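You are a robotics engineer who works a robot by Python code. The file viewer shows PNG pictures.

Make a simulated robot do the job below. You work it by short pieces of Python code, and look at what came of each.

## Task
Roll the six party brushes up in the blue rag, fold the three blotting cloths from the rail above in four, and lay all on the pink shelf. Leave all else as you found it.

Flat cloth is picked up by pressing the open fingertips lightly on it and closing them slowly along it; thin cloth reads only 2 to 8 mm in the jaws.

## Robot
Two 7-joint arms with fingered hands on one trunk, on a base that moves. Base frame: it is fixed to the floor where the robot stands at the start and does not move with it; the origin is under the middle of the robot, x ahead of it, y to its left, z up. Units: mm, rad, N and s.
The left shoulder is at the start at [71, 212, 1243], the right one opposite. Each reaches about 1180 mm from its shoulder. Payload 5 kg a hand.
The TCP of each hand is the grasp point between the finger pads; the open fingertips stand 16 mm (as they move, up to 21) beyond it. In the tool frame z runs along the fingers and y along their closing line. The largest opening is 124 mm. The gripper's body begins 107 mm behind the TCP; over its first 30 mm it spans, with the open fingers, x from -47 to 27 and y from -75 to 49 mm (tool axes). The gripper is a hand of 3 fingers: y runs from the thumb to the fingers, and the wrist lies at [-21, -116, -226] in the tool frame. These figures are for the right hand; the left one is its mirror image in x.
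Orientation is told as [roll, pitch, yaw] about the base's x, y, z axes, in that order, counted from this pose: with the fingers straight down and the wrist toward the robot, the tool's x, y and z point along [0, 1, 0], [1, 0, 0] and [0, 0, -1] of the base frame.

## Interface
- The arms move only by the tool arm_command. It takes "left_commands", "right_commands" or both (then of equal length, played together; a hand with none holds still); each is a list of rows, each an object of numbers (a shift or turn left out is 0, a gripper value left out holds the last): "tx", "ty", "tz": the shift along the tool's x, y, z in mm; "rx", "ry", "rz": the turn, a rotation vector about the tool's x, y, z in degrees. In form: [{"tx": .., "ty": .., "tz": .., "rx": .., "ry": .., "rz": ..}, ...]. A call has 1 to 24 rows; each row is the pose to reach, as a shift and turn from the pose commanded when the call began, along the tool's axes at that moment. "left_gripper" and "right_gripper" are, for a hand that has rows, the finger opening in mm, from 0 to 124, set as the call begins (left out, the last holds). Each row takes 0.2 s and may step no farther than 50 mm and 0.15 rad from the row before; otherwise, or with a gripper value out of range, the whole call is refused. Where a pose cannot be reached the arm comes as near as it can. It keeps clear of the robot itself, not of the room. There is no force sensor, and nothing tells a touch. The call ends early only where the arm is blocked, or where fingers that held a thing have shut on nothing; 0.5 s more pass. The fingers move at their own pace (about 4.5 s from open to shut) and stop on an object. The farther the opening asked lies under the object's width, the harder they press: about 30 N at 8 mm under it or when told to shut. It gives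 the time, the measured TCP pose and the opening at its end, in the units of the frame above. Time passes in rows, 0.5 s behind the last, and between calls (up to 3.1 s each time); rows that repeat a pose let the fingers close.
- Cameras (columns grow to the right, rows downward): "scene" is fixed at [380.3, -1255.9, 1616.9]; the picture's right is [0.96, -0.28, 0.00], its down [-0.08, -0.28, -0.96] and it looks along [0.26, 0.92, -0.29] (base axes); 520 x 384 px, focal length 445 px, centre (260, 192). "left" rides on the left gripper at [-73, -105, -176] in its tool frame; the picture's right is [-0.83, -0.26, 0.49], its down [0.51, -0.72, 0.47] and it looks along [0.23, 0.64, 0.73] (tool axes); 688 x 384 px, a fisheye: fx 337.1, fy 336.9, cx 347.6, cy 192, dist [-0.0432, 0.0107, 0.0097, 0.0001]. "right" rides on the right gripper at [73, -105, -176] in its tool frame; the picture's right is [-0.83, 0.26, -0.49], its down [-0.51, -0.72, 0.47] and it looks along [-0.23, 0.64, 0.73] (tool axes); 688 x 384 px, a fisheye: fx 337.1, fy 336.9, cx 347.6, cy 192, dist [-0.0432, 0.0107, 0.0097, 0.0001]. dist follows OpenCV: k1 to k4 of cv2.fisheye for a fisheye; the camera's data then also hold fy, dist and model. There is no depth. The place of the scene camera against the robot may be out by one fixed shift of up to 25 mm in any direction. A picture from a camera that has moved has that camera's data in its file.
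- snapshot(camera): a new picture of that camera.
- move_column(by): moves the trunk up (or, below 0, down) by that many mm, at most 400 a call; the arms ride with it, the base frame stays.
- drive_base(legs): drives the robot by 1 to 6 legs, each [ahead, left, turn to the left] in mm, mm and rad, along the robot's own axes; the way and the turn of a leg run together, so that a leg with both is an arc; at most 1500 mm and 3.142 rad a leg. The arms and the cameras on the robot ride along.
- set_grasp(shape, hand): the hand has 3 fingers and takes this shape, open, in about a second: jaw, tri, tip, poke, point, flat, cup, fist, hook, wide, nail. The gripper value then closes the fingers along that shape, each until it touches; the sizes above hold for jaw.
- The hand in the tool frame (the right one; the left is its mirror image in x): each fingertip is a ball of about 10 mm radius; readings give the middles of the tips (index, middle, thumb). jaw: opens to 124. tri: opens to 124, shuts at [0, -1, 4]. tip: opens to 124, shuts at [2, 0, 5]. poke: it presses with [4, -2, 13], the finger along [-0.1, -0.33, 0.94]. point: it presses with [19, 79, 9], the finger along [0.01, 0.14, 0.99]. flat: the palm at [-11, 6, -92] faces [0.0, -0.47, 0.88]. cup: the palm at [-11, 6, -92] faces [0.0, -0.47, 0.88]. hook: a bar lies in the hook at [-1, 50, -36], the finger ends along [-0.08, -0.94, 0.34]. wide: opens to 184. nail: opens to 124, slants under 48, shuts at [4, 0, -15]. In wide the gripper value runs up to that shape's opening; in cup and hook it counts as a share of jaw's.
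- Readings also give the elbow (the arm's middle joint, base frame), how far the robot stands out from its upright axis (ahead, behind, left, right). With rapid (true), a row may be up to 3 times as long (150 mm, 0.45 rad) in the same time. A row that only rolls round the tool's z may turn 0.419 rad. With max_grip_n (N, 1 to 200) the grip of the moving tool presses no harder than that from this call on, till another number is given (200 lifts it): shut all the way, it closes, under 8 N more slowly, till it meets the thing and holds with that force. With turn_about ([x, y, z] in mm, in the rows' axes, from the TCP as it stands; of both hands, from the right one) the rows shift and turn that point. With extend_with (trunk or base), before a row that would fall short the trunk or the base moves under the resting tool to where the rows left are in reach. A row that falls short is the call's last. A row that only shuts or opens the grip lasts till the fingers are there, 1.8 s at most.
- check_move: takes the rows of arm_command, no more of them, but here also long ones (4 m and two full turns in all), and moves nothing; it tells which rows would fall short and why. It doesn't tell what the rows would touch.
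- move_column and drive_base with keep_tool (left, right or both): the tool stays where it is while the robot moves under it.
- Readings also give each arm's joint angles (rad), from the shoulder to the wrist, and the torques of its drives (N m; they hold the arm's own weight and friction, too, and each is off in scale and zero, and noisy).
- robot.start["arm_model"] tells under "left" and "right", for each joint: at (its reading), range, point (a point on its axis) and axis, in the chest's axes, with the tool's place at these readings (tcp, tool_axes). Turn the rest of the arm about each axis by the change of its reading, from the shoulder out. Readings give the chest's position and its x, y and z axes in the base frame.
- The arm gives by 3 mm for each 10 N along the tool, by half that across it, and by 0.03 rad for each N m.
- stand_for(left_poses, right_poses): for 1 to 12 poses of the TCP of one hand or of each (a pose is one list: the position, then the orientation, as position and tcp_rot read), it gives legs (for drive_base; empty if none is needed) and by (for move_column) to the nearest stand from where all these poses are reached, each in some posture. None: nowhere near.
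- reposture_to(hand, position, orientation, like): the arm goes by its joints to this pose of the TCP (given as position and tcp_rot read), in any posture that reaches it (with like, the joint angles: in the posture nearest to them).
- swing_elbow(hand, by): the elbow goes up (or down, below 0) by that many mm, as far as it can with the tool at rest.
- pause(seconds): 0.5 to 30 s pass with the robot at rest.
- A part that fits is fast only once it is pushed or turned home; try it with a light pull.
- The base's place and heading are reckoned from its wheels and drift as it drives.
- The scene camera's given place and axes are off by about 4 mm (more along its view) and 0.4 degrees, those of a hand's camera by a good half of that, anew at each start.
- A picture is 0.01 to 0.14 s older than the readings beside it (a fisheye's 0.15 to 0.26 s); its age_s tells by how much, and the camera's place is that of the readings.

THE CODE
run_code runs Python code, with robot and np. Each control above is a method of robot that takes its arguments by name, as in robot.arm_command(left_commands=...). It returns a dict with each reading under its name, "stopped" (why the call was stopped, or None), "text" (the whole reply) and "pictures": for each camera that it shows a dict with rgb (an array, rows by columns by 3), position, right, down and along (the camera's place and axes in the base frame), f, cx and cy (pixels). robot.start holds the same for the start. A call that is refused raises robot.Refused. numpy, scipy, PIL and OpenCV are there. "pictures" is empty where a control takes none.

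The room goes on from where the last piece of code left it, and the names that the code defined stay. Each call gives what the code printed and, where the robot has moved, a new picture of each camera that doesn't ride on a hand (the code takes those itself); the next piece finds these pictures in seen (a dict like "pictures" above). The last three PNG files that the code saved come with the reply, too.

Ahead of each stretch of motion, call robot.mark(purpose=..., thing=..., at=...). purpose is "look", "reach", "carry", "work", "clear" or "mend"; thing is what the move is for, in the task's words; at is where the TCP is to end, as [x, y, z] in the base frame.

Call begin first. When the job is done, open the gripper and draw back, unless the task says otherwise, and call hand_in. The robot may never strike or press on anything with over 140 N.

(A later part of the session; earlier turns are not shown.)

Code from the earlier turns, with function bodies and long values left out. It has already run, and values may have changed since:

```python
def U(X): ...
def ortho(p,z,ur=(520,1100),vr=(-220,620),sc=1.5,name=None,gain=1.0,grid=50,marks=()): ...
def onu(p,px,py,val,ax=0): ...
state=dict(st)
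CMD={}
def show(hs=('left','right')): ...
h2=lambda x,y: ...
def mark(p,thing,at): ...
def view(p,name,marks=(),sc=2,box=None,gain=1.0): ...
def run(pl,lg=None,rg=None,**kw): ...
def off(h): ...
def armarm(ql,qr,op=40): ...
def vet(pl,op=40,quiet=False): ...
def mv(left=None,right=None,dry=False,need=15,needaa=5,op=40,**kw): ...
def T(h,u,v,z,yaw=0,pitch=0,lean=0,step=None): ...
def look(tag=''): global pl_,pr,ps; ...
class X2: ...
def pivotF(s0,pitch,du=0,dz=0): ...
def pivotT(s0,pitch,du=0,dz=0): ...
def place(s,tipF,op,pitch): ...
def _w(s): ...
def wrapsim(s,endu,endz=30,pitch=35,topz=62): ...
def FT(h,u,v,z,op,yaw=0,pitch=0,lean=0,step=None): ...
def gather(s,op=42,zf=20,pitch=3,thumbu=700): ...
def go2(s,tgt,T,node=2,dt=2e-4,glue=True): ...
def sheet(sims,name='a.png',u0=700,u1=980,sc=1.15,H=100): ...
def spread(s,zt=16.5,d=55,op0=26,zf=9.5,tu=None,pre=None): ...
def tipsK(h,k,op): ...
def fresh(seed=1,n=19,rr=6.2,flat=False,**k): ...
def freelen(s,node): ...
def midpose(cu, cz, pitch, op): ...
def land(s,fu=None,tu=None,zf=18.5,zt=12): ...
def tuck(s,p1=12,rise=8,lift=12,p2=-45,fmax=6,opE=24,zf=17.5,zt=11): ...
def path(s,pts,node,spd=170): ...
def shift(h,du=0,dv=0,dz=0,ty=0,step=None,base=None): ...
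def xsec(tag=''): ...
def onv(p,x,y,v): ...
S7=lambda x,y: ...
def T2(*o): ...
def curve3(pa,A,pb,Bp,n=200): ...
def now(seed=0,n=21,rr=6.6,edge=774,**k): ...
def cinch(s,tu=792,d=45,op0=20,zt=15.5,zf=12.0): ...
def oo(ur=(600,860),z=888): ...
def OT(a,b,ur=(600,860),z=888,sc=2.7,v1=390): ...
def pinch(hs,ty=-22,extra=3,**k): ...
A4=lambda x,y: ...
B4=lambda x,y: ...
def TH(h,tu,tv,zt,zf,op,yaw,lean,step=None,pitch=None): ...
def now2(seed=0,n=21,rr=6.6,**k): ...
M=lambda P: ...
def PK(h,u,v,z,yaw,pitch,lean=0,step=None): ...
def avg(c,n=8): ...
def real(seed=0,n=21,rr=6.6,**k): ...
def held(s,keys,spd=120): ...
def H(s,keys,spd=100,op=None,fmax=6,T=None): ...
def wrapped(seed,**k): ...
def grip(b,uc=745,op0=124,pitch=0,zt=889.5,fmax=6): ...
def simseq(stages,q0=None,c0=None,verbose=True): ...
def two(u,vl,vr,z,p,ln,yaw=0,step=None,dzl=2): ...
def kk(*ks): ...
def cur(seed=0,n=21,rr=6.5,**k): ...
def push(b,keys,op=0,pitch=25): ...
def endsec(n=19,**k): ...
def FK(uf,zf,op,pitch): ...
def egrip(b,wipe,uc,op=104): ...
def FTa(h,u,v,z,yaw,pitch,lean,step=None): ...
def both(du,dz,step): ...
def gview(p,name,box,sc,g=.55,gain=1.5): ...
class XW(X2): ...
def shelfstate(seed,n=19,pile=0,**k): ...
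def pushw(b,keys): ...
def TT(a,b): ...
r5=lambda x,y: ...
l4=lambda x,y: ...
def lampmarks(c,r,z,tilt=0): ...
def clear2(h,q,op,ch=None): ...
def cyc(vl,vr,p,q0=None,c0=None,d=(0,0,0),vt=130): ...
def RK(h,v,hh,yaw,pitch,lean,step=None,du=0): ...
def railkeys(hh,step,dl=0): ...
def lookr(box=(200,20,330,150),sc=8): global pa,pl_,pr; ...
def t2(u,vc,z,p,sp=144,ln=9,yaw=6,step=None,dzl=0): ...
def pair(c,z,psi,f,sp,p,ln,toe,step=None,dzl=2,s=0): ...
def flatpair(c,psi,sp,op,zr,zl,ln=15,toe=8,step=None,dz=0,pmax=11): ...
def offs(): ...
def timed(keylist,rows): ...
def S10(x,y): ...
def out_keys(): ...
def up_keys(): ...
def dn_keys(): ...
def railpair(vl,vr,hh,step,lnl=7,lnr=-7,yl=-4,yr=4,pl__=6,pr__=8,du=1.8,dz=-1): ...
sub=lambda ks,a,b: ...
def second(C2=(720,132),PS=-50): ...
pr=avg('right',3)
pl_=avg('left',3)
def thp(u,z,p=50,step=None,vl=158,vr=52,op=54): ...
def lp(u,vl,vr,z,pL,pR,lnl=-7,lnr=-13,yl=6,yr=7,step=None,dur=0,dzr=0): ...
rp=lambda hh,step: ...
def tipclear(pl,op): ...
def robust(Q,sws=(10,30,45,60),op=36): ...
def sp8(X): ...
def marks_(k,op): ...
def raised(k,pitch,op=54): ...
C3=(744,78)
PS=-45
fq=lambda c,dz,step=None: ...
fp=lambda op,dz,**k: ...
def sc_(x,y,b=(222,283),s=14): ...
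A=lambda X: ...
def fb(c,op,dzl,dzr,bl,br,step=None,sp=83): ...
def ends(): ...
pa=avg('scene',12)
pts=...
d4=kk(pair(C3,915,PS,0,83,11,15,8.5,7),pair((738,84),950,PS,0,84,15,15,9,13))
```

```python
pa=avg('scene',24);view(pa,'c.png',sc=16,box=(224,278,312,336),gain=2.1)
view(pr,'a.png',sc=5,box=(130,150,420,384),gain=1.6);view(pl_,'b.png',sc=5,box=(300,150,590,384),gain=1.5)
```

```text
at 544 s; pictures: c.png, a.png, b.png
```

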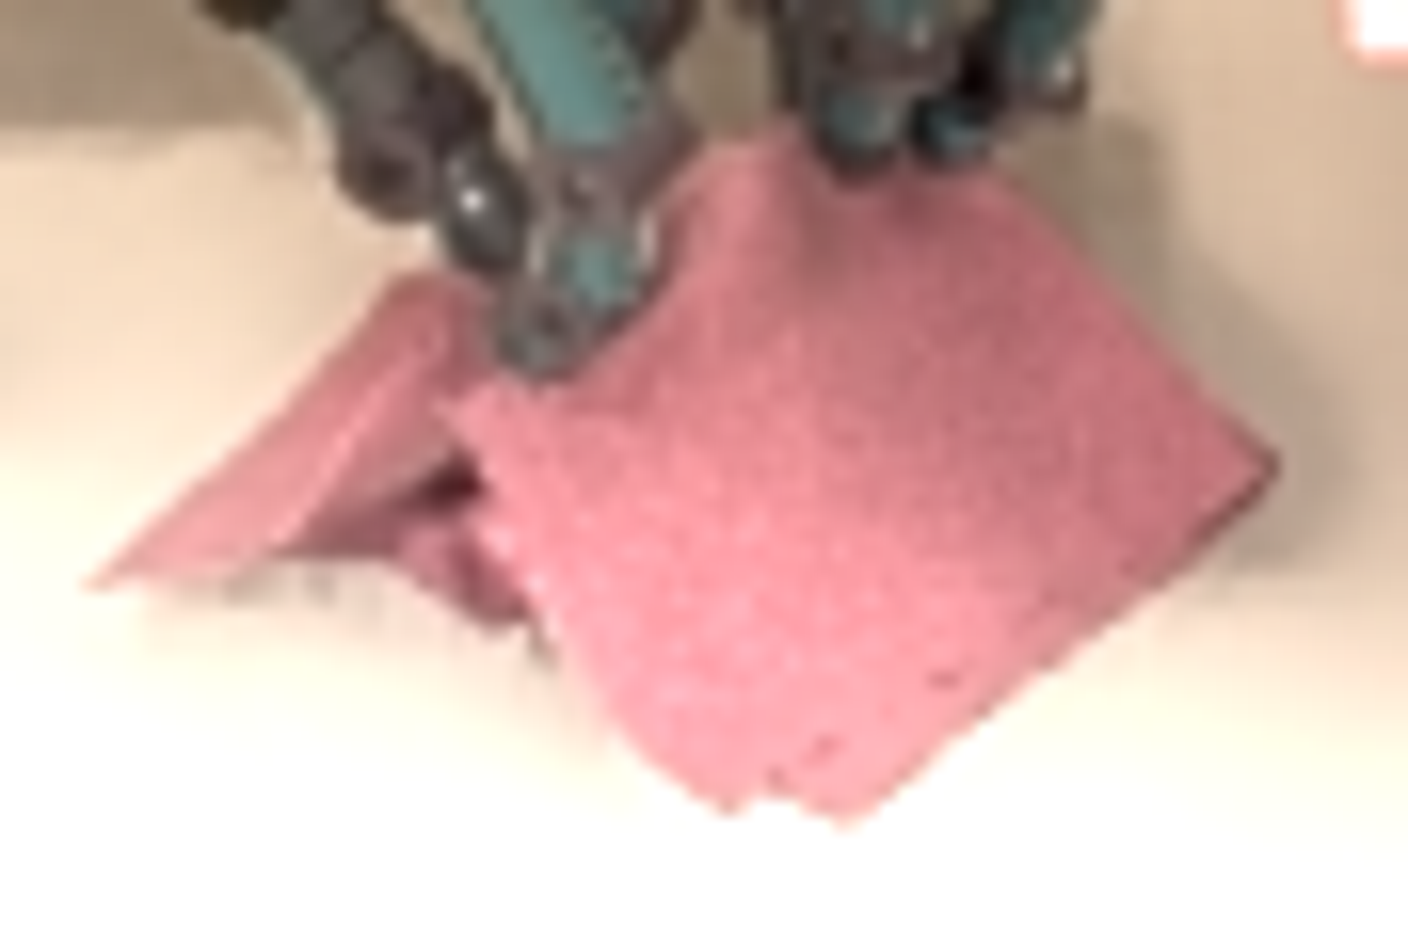

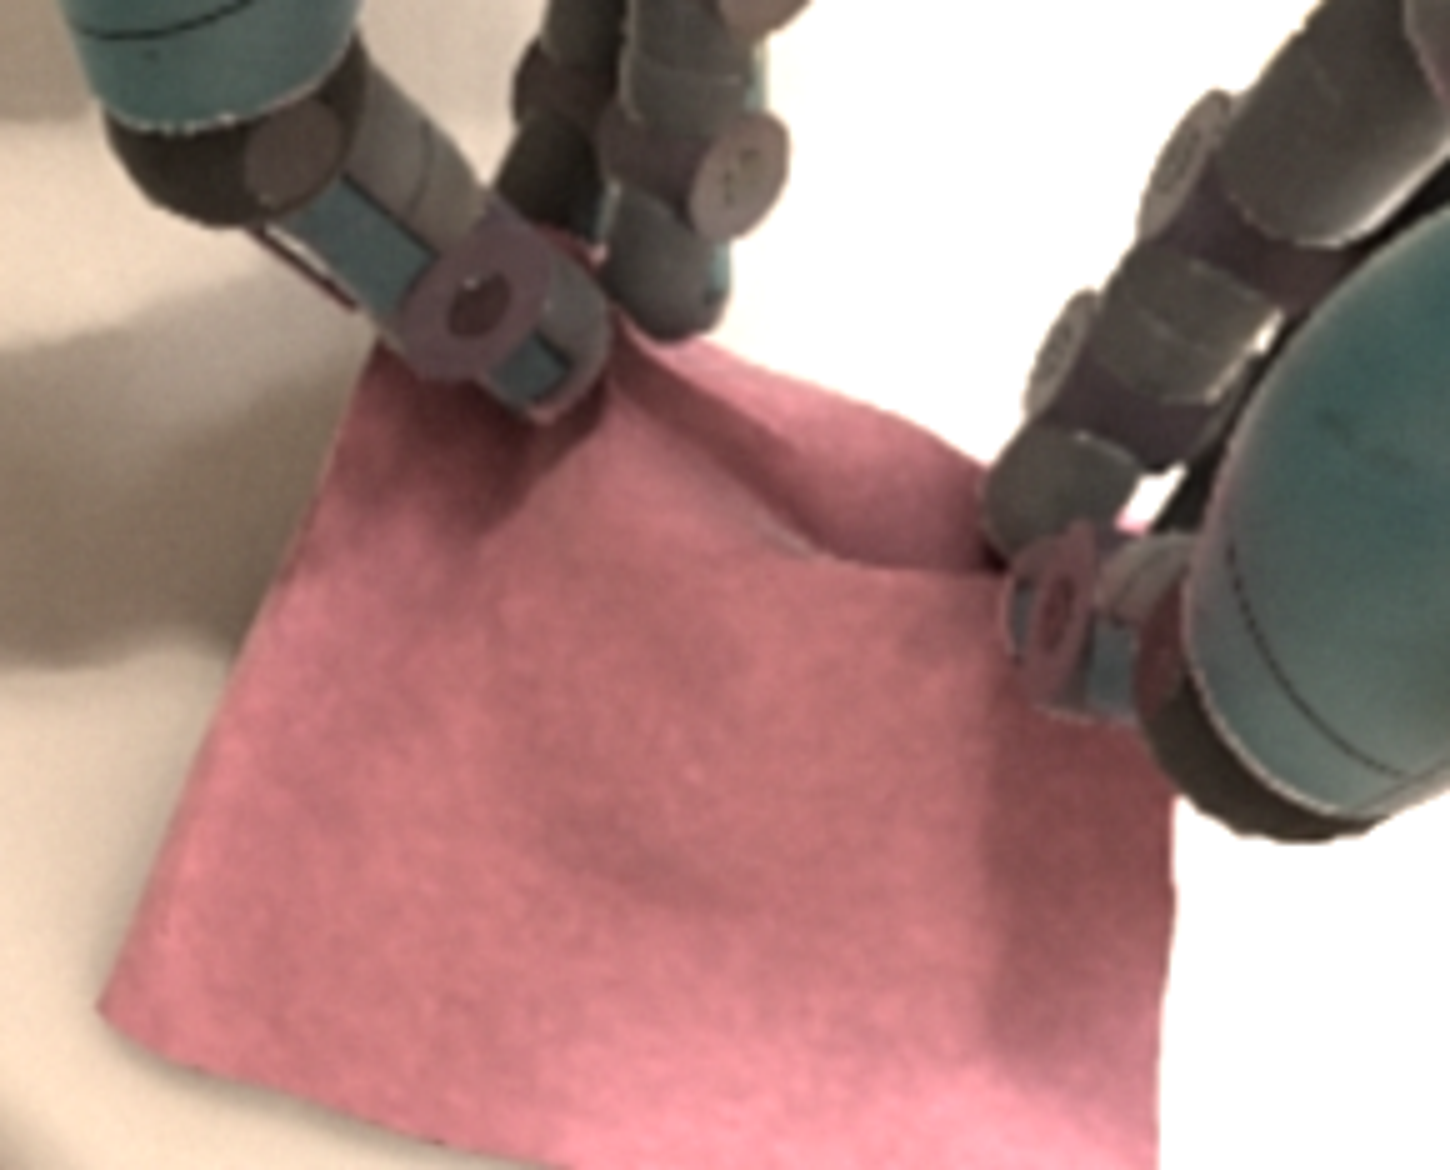

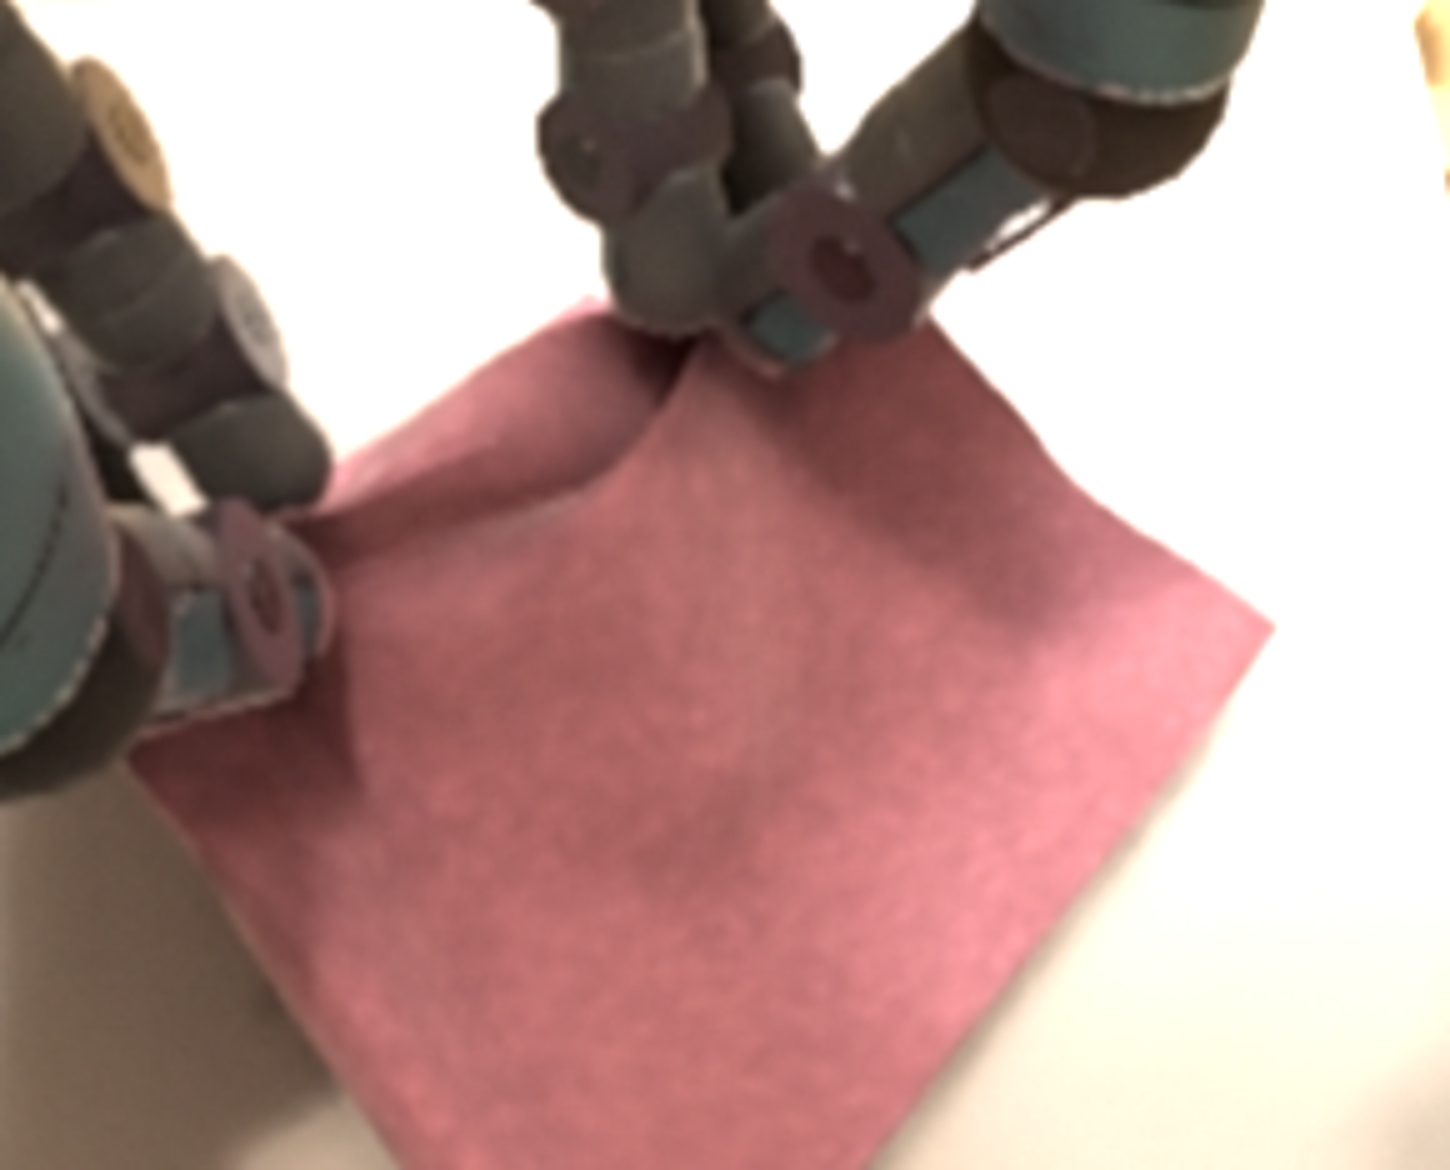

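```python
B=(224,278)
P_=U(np.array(state['right_position'])+CMD['right'][1]@np.array([0,0,4.]));PL_=U(np.array(state['left_position'])+CMD['left'][1]@np.array([0,0,4.]));print(P_.round(),A(P_),PL_.round(),A(PL_))
for nm,q in (('top right',(730,812)),('bot right',(848,825)),('fold right',(1280,470)),('top left',(85,588)),('sag',(500,625)),('sag2',(390,555)),('sag3',(275,555)),('tip',(440,402))):
    for z in (879,890,910):
        X=onu(pa,*sc_(*q,B,16),z,2);print(nm,z,X.round(),A(X),round(np.linalg.norm(X-P_)),end=' | ')
    print()
print(T2((pa,*sc_(85,588,B,16)),(pl_,*h2(1109,551))))
```

```text
[708.  54. 947.] (463, 539) [766. 111. 950.] (463, 620)
top right 879 [743. -12. 879.] (534, 517) 101 | top right 890 [743. -28. 890.] (545, 505) 106 | top right 910 [743. -58. 910.] (566, 484) 123 | 
bot right 879 [763. -16. 879.] (551, 529) 112 | bot right 890 [763. -32. 890.] (562, 517) 117 | bot right 910 [762. -62. 910.] (583, 496) 133 | 
fold right 879 [847. 100. 879.] (528, 669) 161 | fold right 890 [845.  82. 890.] (540, 655) 151 | fold right 910 [842.  49. 910.] (561, 630) 139 | 
top left 879 [626.  56. 879.] (403, 482) 107 | top left 890 [627.  39. 890.] (416, 471) 100 | top left 910 [630.   7. 910.] (441, 451) 98 | 
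sag 879 [702.  45. 879.] (464, 528) 69 | sag 890 [702.  28. 890.] (477, 516) 63 | sag 910 [703.  -3. 910.] (500, 495) 69 | 
sag2 879 [681.  68. 879.] (433, 530) 75 | sag2 890 [682.  51. 890.] (446, 518) 63 | sag2 910 [683.  18. 910.] (470, 496) 57 | 
sag3 879 [660.  68. 879.] (418, 514) 85 | sag3 890 [661.  50. 890.] (432, 503) 74 | sag3 910 [663.  18. 910.] (456, 482) 69 | 
tip 879 [688. 122. 879.] (400, 573) 98 | tip 890 [689. 103. 890.] (414, 560) 78 | tip 910 [690.  70. 910.] (439, 537) 44 | 
(array([626.,  57., 879.]), [0.0, 0.0])
at 544 s; pictures: none, as the robot has not moved
```

```python
C4=(734,92)
mark('mend','pink blotting cloth',(734,92,897))
k0=fb(C4,8,-1,1,.4,1.2,7)
r=mv(**kk(pair((736,88),925,PS,0,83.5,13,15,8.8,8),k0),op=10,smooth=1);print(offs())
r=run(timed([fb(C4,12,-3,-1,.5,1.5),fb(C4,32,-3.5,-1.5,.8,2.5),fb(C4,60,-3.5,-1.5,.8,2.5)],[3,4,6]),lg=62,rg=62)
print(offs());show();lookr((200,220,380,350),7)
```

```text
vet 9 rows {'left': ((41, 'palm', 'shelf', 0), 'marg', (0.56, 2), 'sw', 29, 'err', 0), 'right': ((94, 'elbow', 'lamp', 0), 'marg', (0.42, 6), 'sw', 98, 'err', 0)} arms (18, 'cam', 'cam', 7)
 off left [-2.1 -1.   2.5]
 off right [-1.5  0.3  2.3]
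[array([-2.1, -1. ,  2.5]), array([-1.5,  0.3,  2.3])]
 off left [-2.8 -0.7  4. ]
 off right [-0.9 -0.7  3.7]
[array([-2.8, -0.7,  4. ]), array([-0.9, -0.7,  3.7])]
left tcp [760.5 120.6 897.5] ypl [-53.3   3.3  14.7] w 60.8 q [ 1.57  0.14 -0.55  0.76  1.22 -1.42 -0.75] sw 32 elb [ 308.  293. 1055.] (42, 'wrist', 'shelf')
right tcp [703.7  62.  896.3] ypl [-36.7   2.6 -15. ] w 38.5 q [ 1.96  0.44 -1.76  1.59  0.76 -1.47  2.18] sw 96 elb [ 422. -337. 1201.] (60, 'thumb', 'table')
t 549.3 stopped None base [-155.2, 0.5, -0.132] chest [-106.9, -6.9, 1252.9] [-438.0, 126.0]
at 549 s; pictures: scene, a.png, b.png, c.png
```

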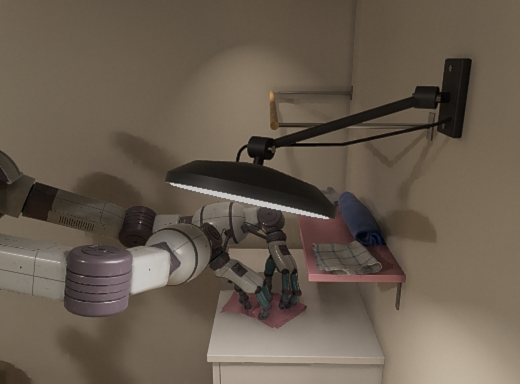

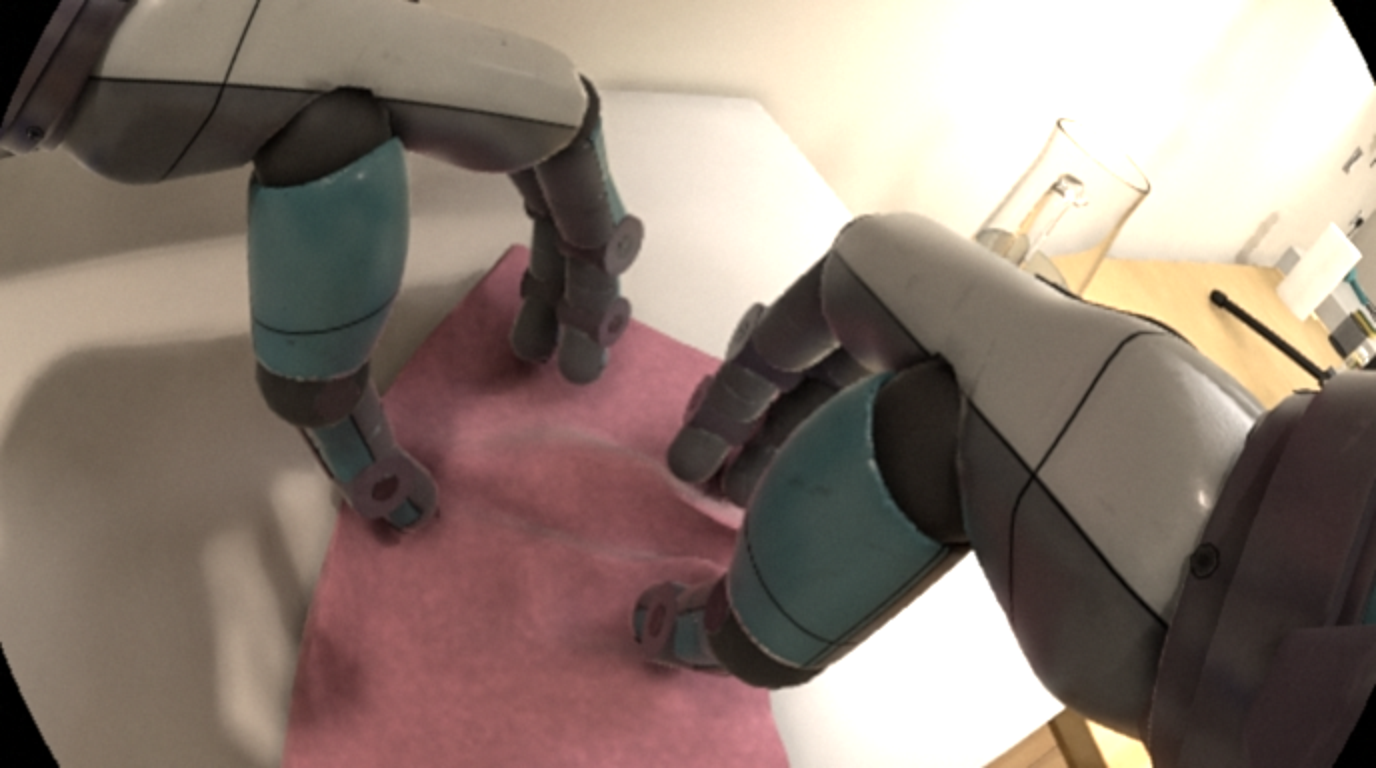

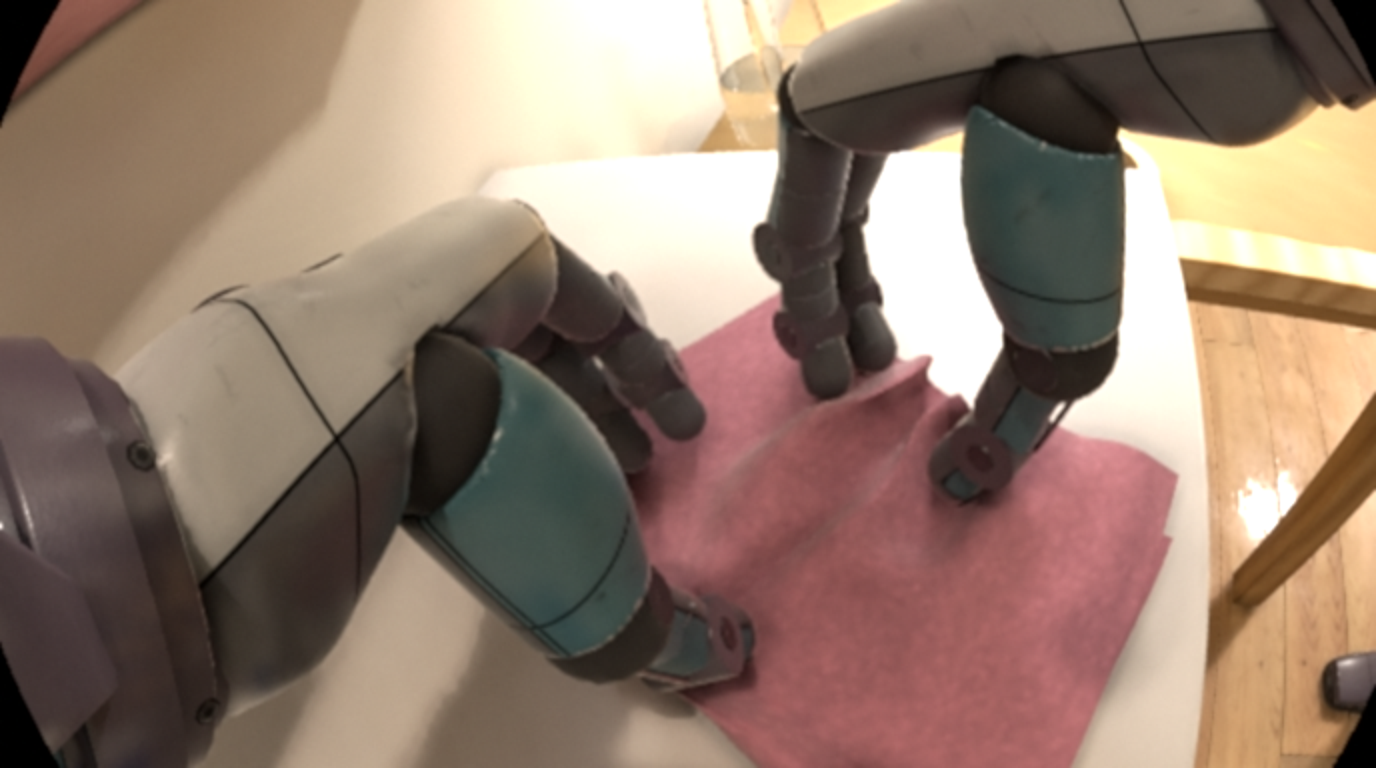

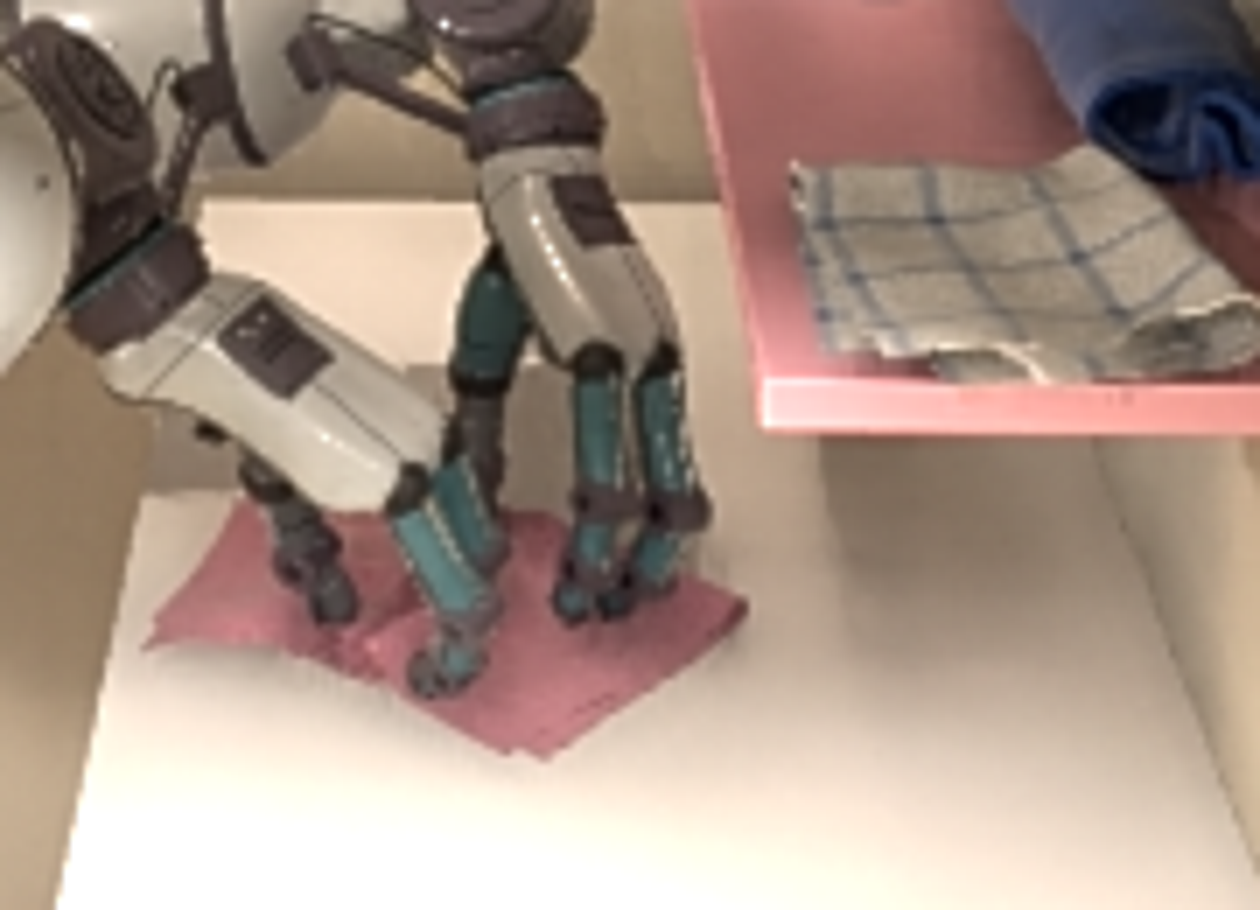

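```python
pa=avg('scene',16);view(pa,'c.png',sc=15,box=(216,281,312,334),gain=2.1)
ortho(pl_,880,ur=(560,920),vr=(-100,280),sc=2.6,name='a.png',gain=1.2);
ortho(pr,880,ur=(560,920),vr=(-100,280),sc=2.6,name='b.png',gain=1.3);
print([l for l in r['text'].split('\n') if 'open' in l or 'finger' in l])
```

```text
['left_fingertips: [[-8.1, 40.0, 4.8], [16.5, 41.4, 5.0], [1.8, -40.1, 2.6]]', 'right_fingertips: [[8.5, 27.0, 4.6], [-15.2, 27.6, 4.3], [-0.2, -32.2, 4.4]]']
at 549 s; pictures: c.png, a.png, b.png
```

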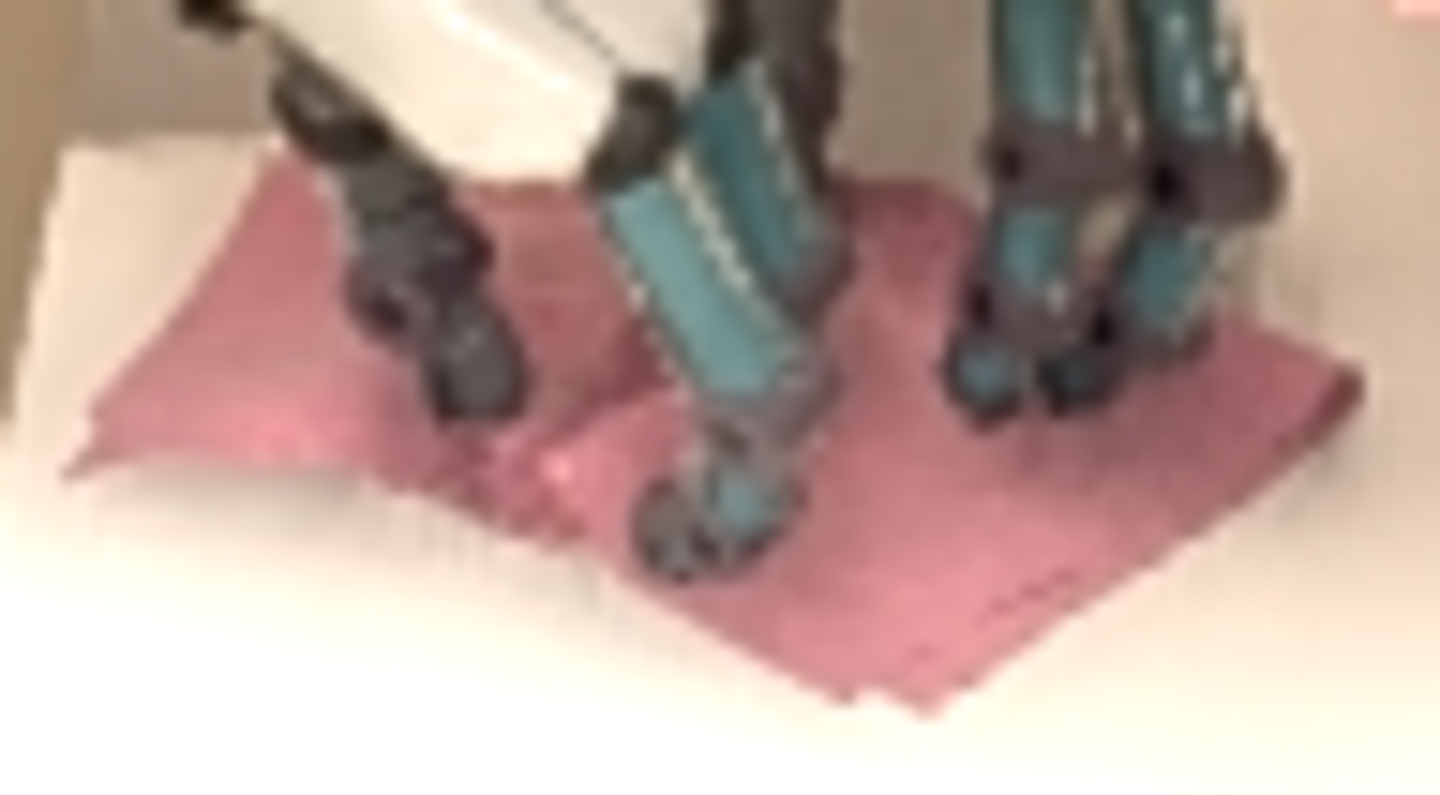

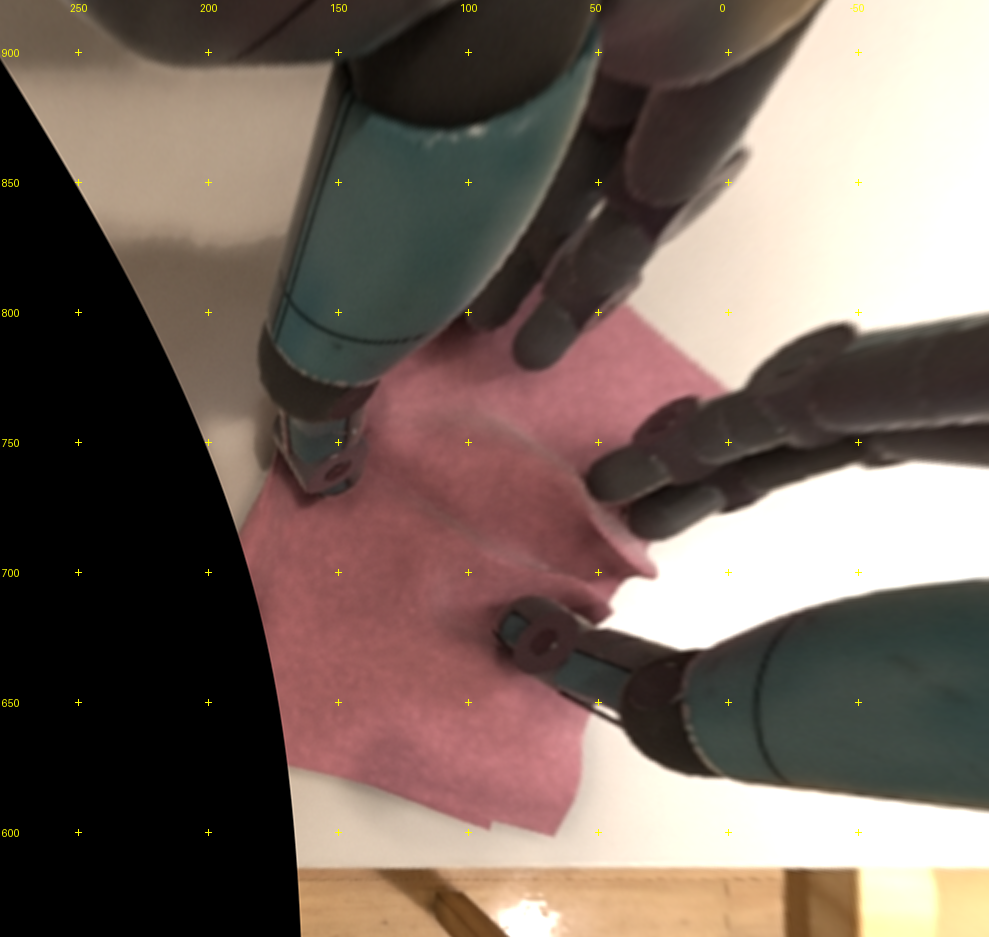

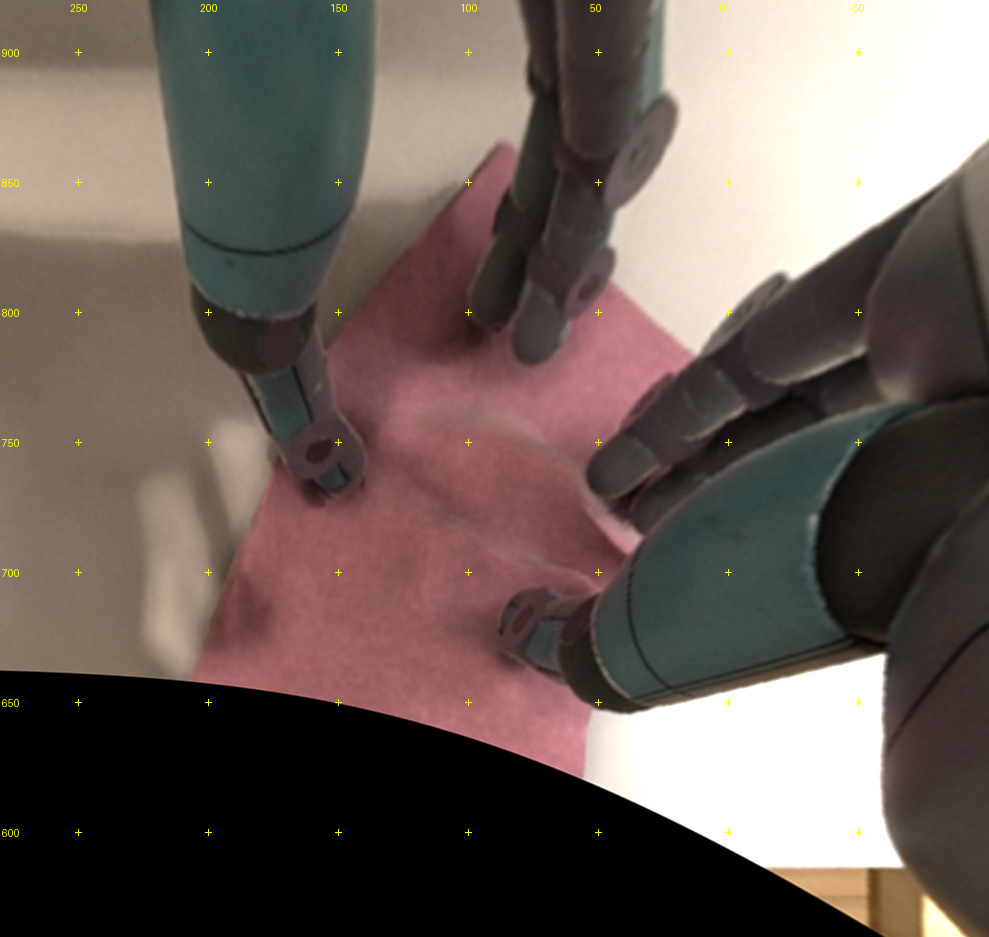

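```python
def tips(h):
    t=np.array(state[h+'_fingertips']);p=np.array(state[h+'_position']);R=CMD[h][1]
    return np.array([U(p+R@x) for x in t]).round(1)
print(tips('left'),tips('right'))
kl=fb(C4,60,-3.5,-1.5,.8,2.5)[0]
ks_=[(kl,fb((734-12*t,92+12*t),38+36*t,-3.5,-.8,.8,2.0)[1]) for t in (.5,1)]
r=run(timed(ks_,[4,4]),rg=76,max_grip_n=40)
print(offs());show();print(tips('left'),tips('right'));lookr((200,220,380,350),7)
```

```text
[[777.1  83.  897.4]
 [797.2  95.7 890.9]
 [737.7 153.3 892.1]] [[731.1  53.4 895.1]
 [718.1  34.5 889.3]
 [678.5  81.8 890.8]]
 off left [-1.4 -0.8  3.8]
 off right [-1.9 -0.5  2.5]
[array([-1.4, -0.8,  3.8]), array([-1.9, -0.5,  2.5])]
left tcp [761.9 120.5 897.3] ypl [-53.5   3.5  14.7] w 62.1 q [ 1.57  0.14 -0.55  0.76  1.22 -1.42 -0.75] sw 31 elb [ 308.  293. 1054.] (41, 'wrist', 'shelf')
right tcp [690.7  74.2 896.1] ypl [-36.7   2.3 -15.1] w 51.7 q [ 1.96  0.42 -1.76  1.61  0.77 -1.49  2.21] sw 97 elb [ 424. -330. 1202.] (59, 'thumb', 'table')
t 551.5 stopped None base [-155.2, 0.5, -0.132] chest [-106.1, -7.1, 1252.0] [-438.0, 126.0]
[[778.5  82.9 897.2]
 [798.1  95.5 891. ]
 [734.7 153.4 892.2]] [[721.8  62.2 895.1]
 [713.9  40.6 889.7]
 [665.3  93.9 891.5]]
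at 552 s; pictures: scene, a.png, b.png, c.png
```

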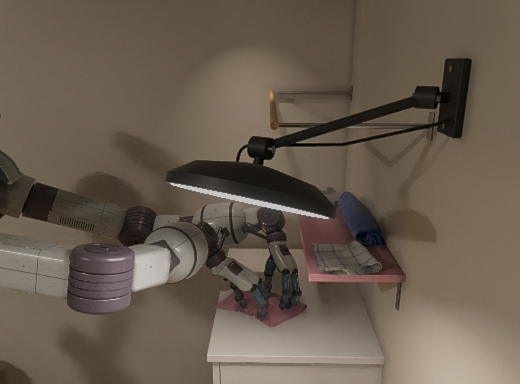

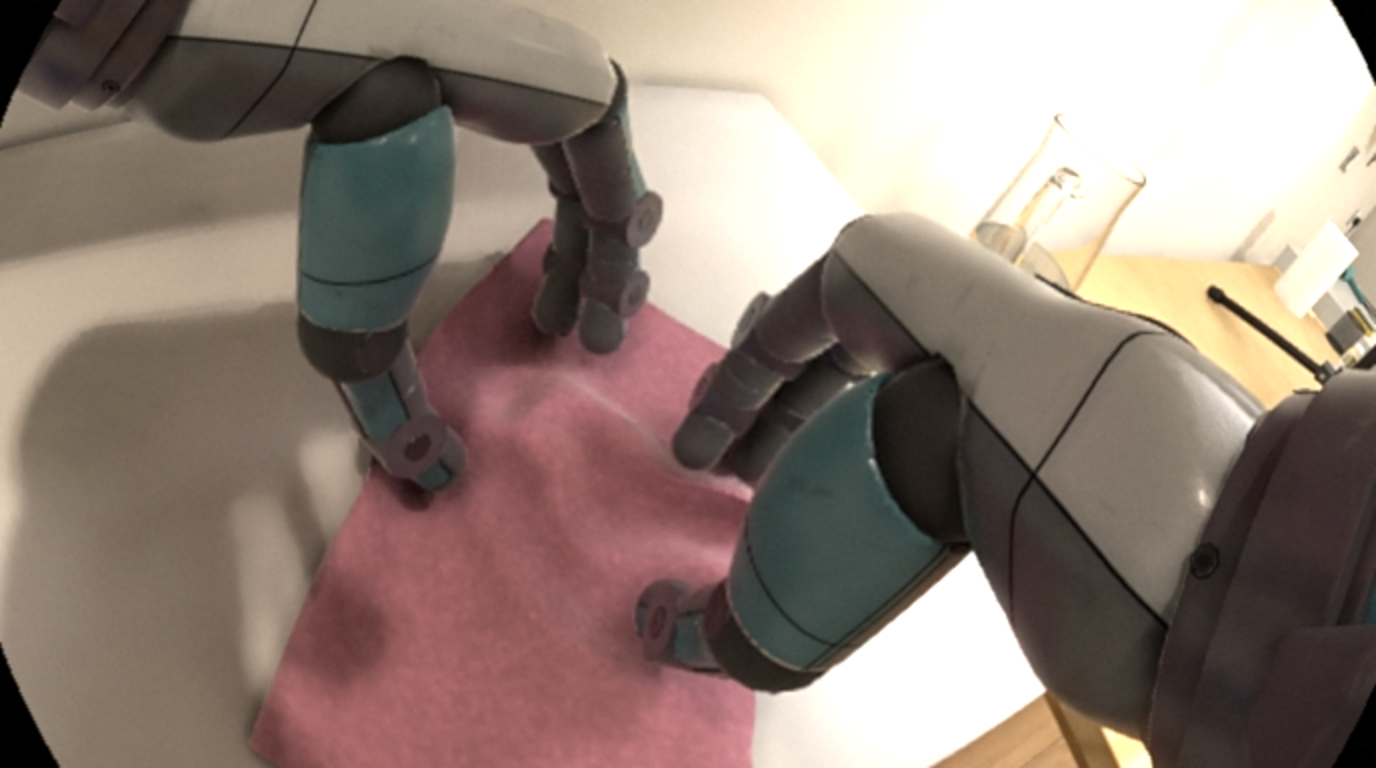

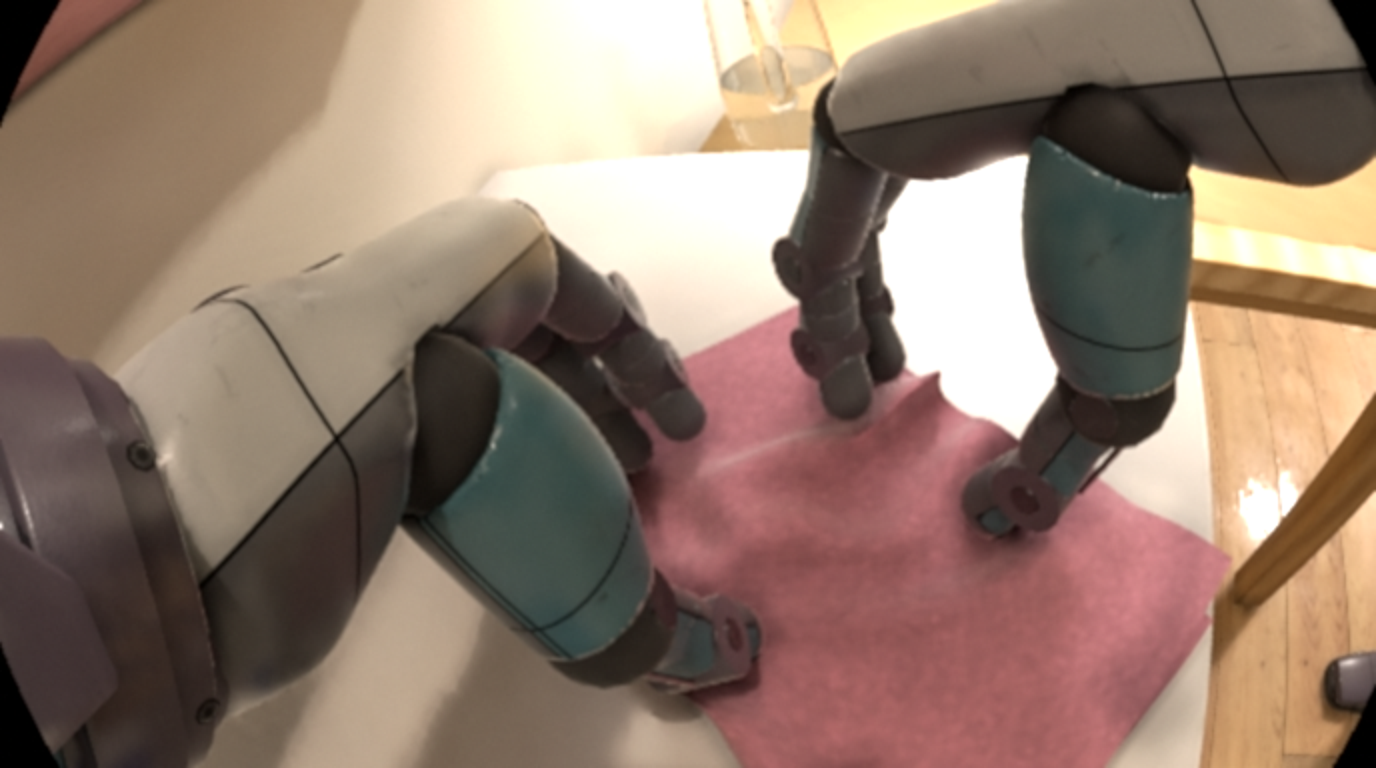

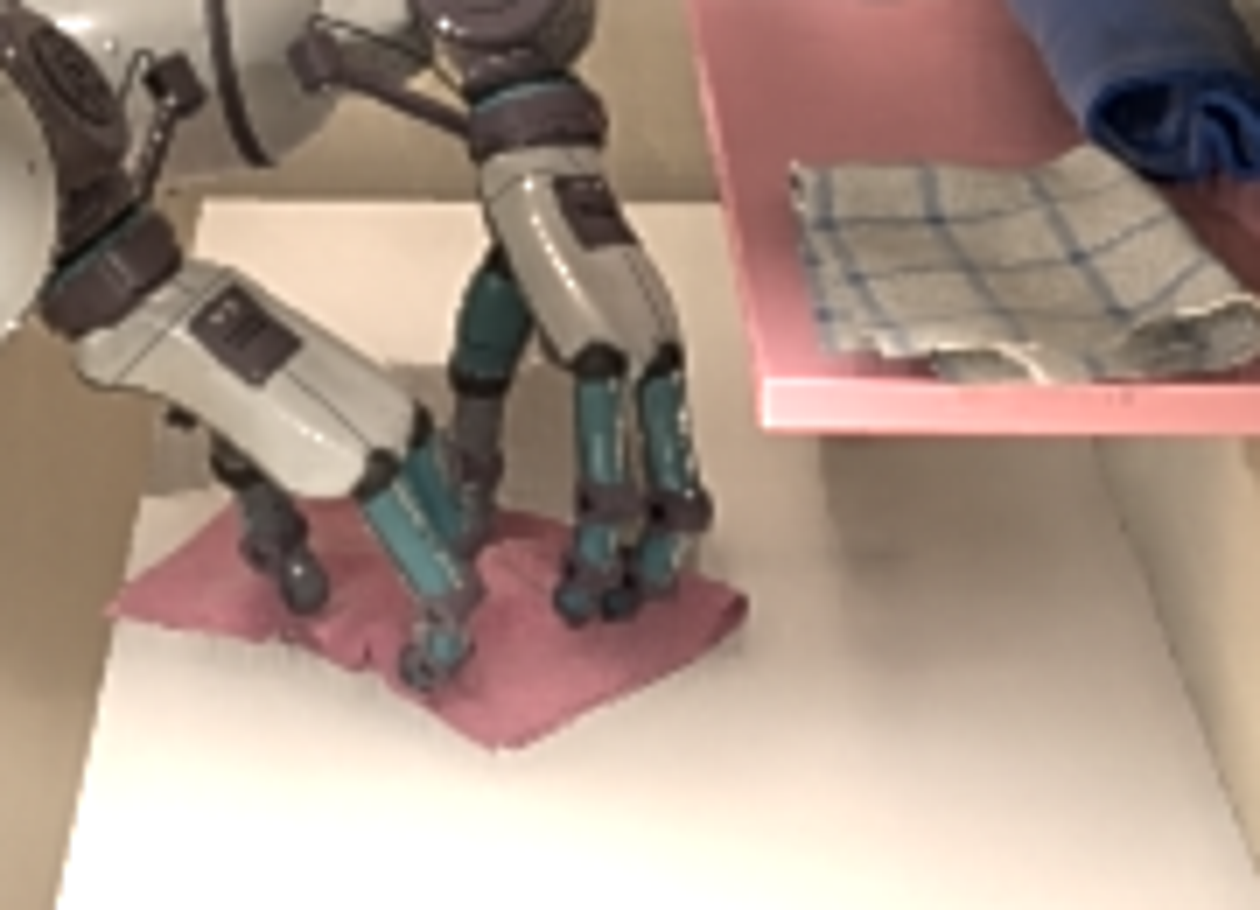

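```python
mark('mend','pink blotting cloth',(722,100,940))
r=mv(**kk(pair((728,98),915,-44,0,90,4,15,9,10),pair((718,106),945,-38,0,90,5,16,10)),op=60,lg=60,rg=60,smooth=1)
show();pr=avg('right',3);pl_=avg('left',3)
pa=avg('scene',16);view(pa,'c.png',sc=14,box=(210,279,312,334),gain=2.1)
ortho(pl_,880,ur=(540,900),vr=(-80,300),sc=2.6,name='a.png',gain=1.2);
ortho(pr,880,ur=(540,900),vr=(-80,300),sc=2.6,name='b.png',gain=1.3);
```

```text
vet 5 rows {'left': ((39, 'wrist', 'shelf', 2), 'marg', (0.54, 2), 'sw', 31, 'err', 0), 'right': ((92, 'elbow', 'lamp', 4), 'marg', (0.52, 6), 'sw', 97, 'err', 0)} arms (14, 'cam', 'cam', 0)
!! ['stopped in row 4 (left hand): the held thing left the tool; the commanded pose is now the measured one']
STOPPED stopped in row 4 (left hand): the held thing left the tool; the commanded pose is now the measured one
Traceback (most recent call last):
  File "code323", line 2, in <module>
    r=mv(**kk(pair((728,98),915,-44,0,90,4,15,9,10),pair((718,106),945,-38,0,90,5,16,10)),op=60,lg=60,rg=60,smooth=1)
  File "code61", line 35, in mv
    return run(pl,**kw)
  File "code37", line 14, in run
    upd(r,list(pl));print('STOPPED',r['stopped']);raise RuntimeError('stopped')
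                                                  ^^^^^^^^^^^^^^^^^^^^^^^^^^^^^
RuntimeError: stopped
at 553 s; pictures: scene
```

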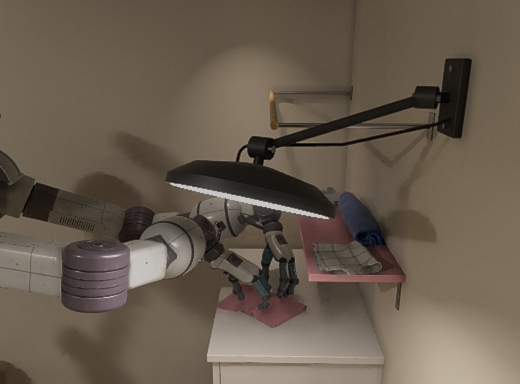

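```python
show();pr=avg('right',3);pl_=avg('left',3)
pa=avg('scene',16);view(pa,'c.png',sc=14,box=(210,279,312,334),gain=2.1)
ortho(pl_,880,ur=(540,900),vr=(-80,300),sc=2.6,name='a.png',gain=1.2);
ortho(pr,880,ur=(540,900),vr=(-80,300),sc=2.6,name='b.png',gain=1.3);
```

```text
left tcp [752.8 132.5 926.7] ypl [-51.8   4.5  15.1] w 59.4 q [ 1.55  0.18 -0.52  0.86  1.23 -1.45 -0.67] sw 31 elb [ 299.  311. 1048.] (46, 'wrist', 'shelf')
right tcp [692.5  68.2 924.5] ypl [-32.8   4.3 -15.4] w 59.4 q [ 1.99  0.46 -1.75  1.66  0.74 -1.48  2.15] sw 97 elb [ 422. -347. 1216.] (87, 'thumb', 'table')
t 552.7 stopped stopped in row 4 (left hand): the held thing left the tool; the commanded pose is now the measured one base [-155.2, 0.6, -0.132] chest [-106.2, -6.6, 1252.1] [-437.0, 126.0]
at 553 s; pictures: c.png, a.png, b.png
```

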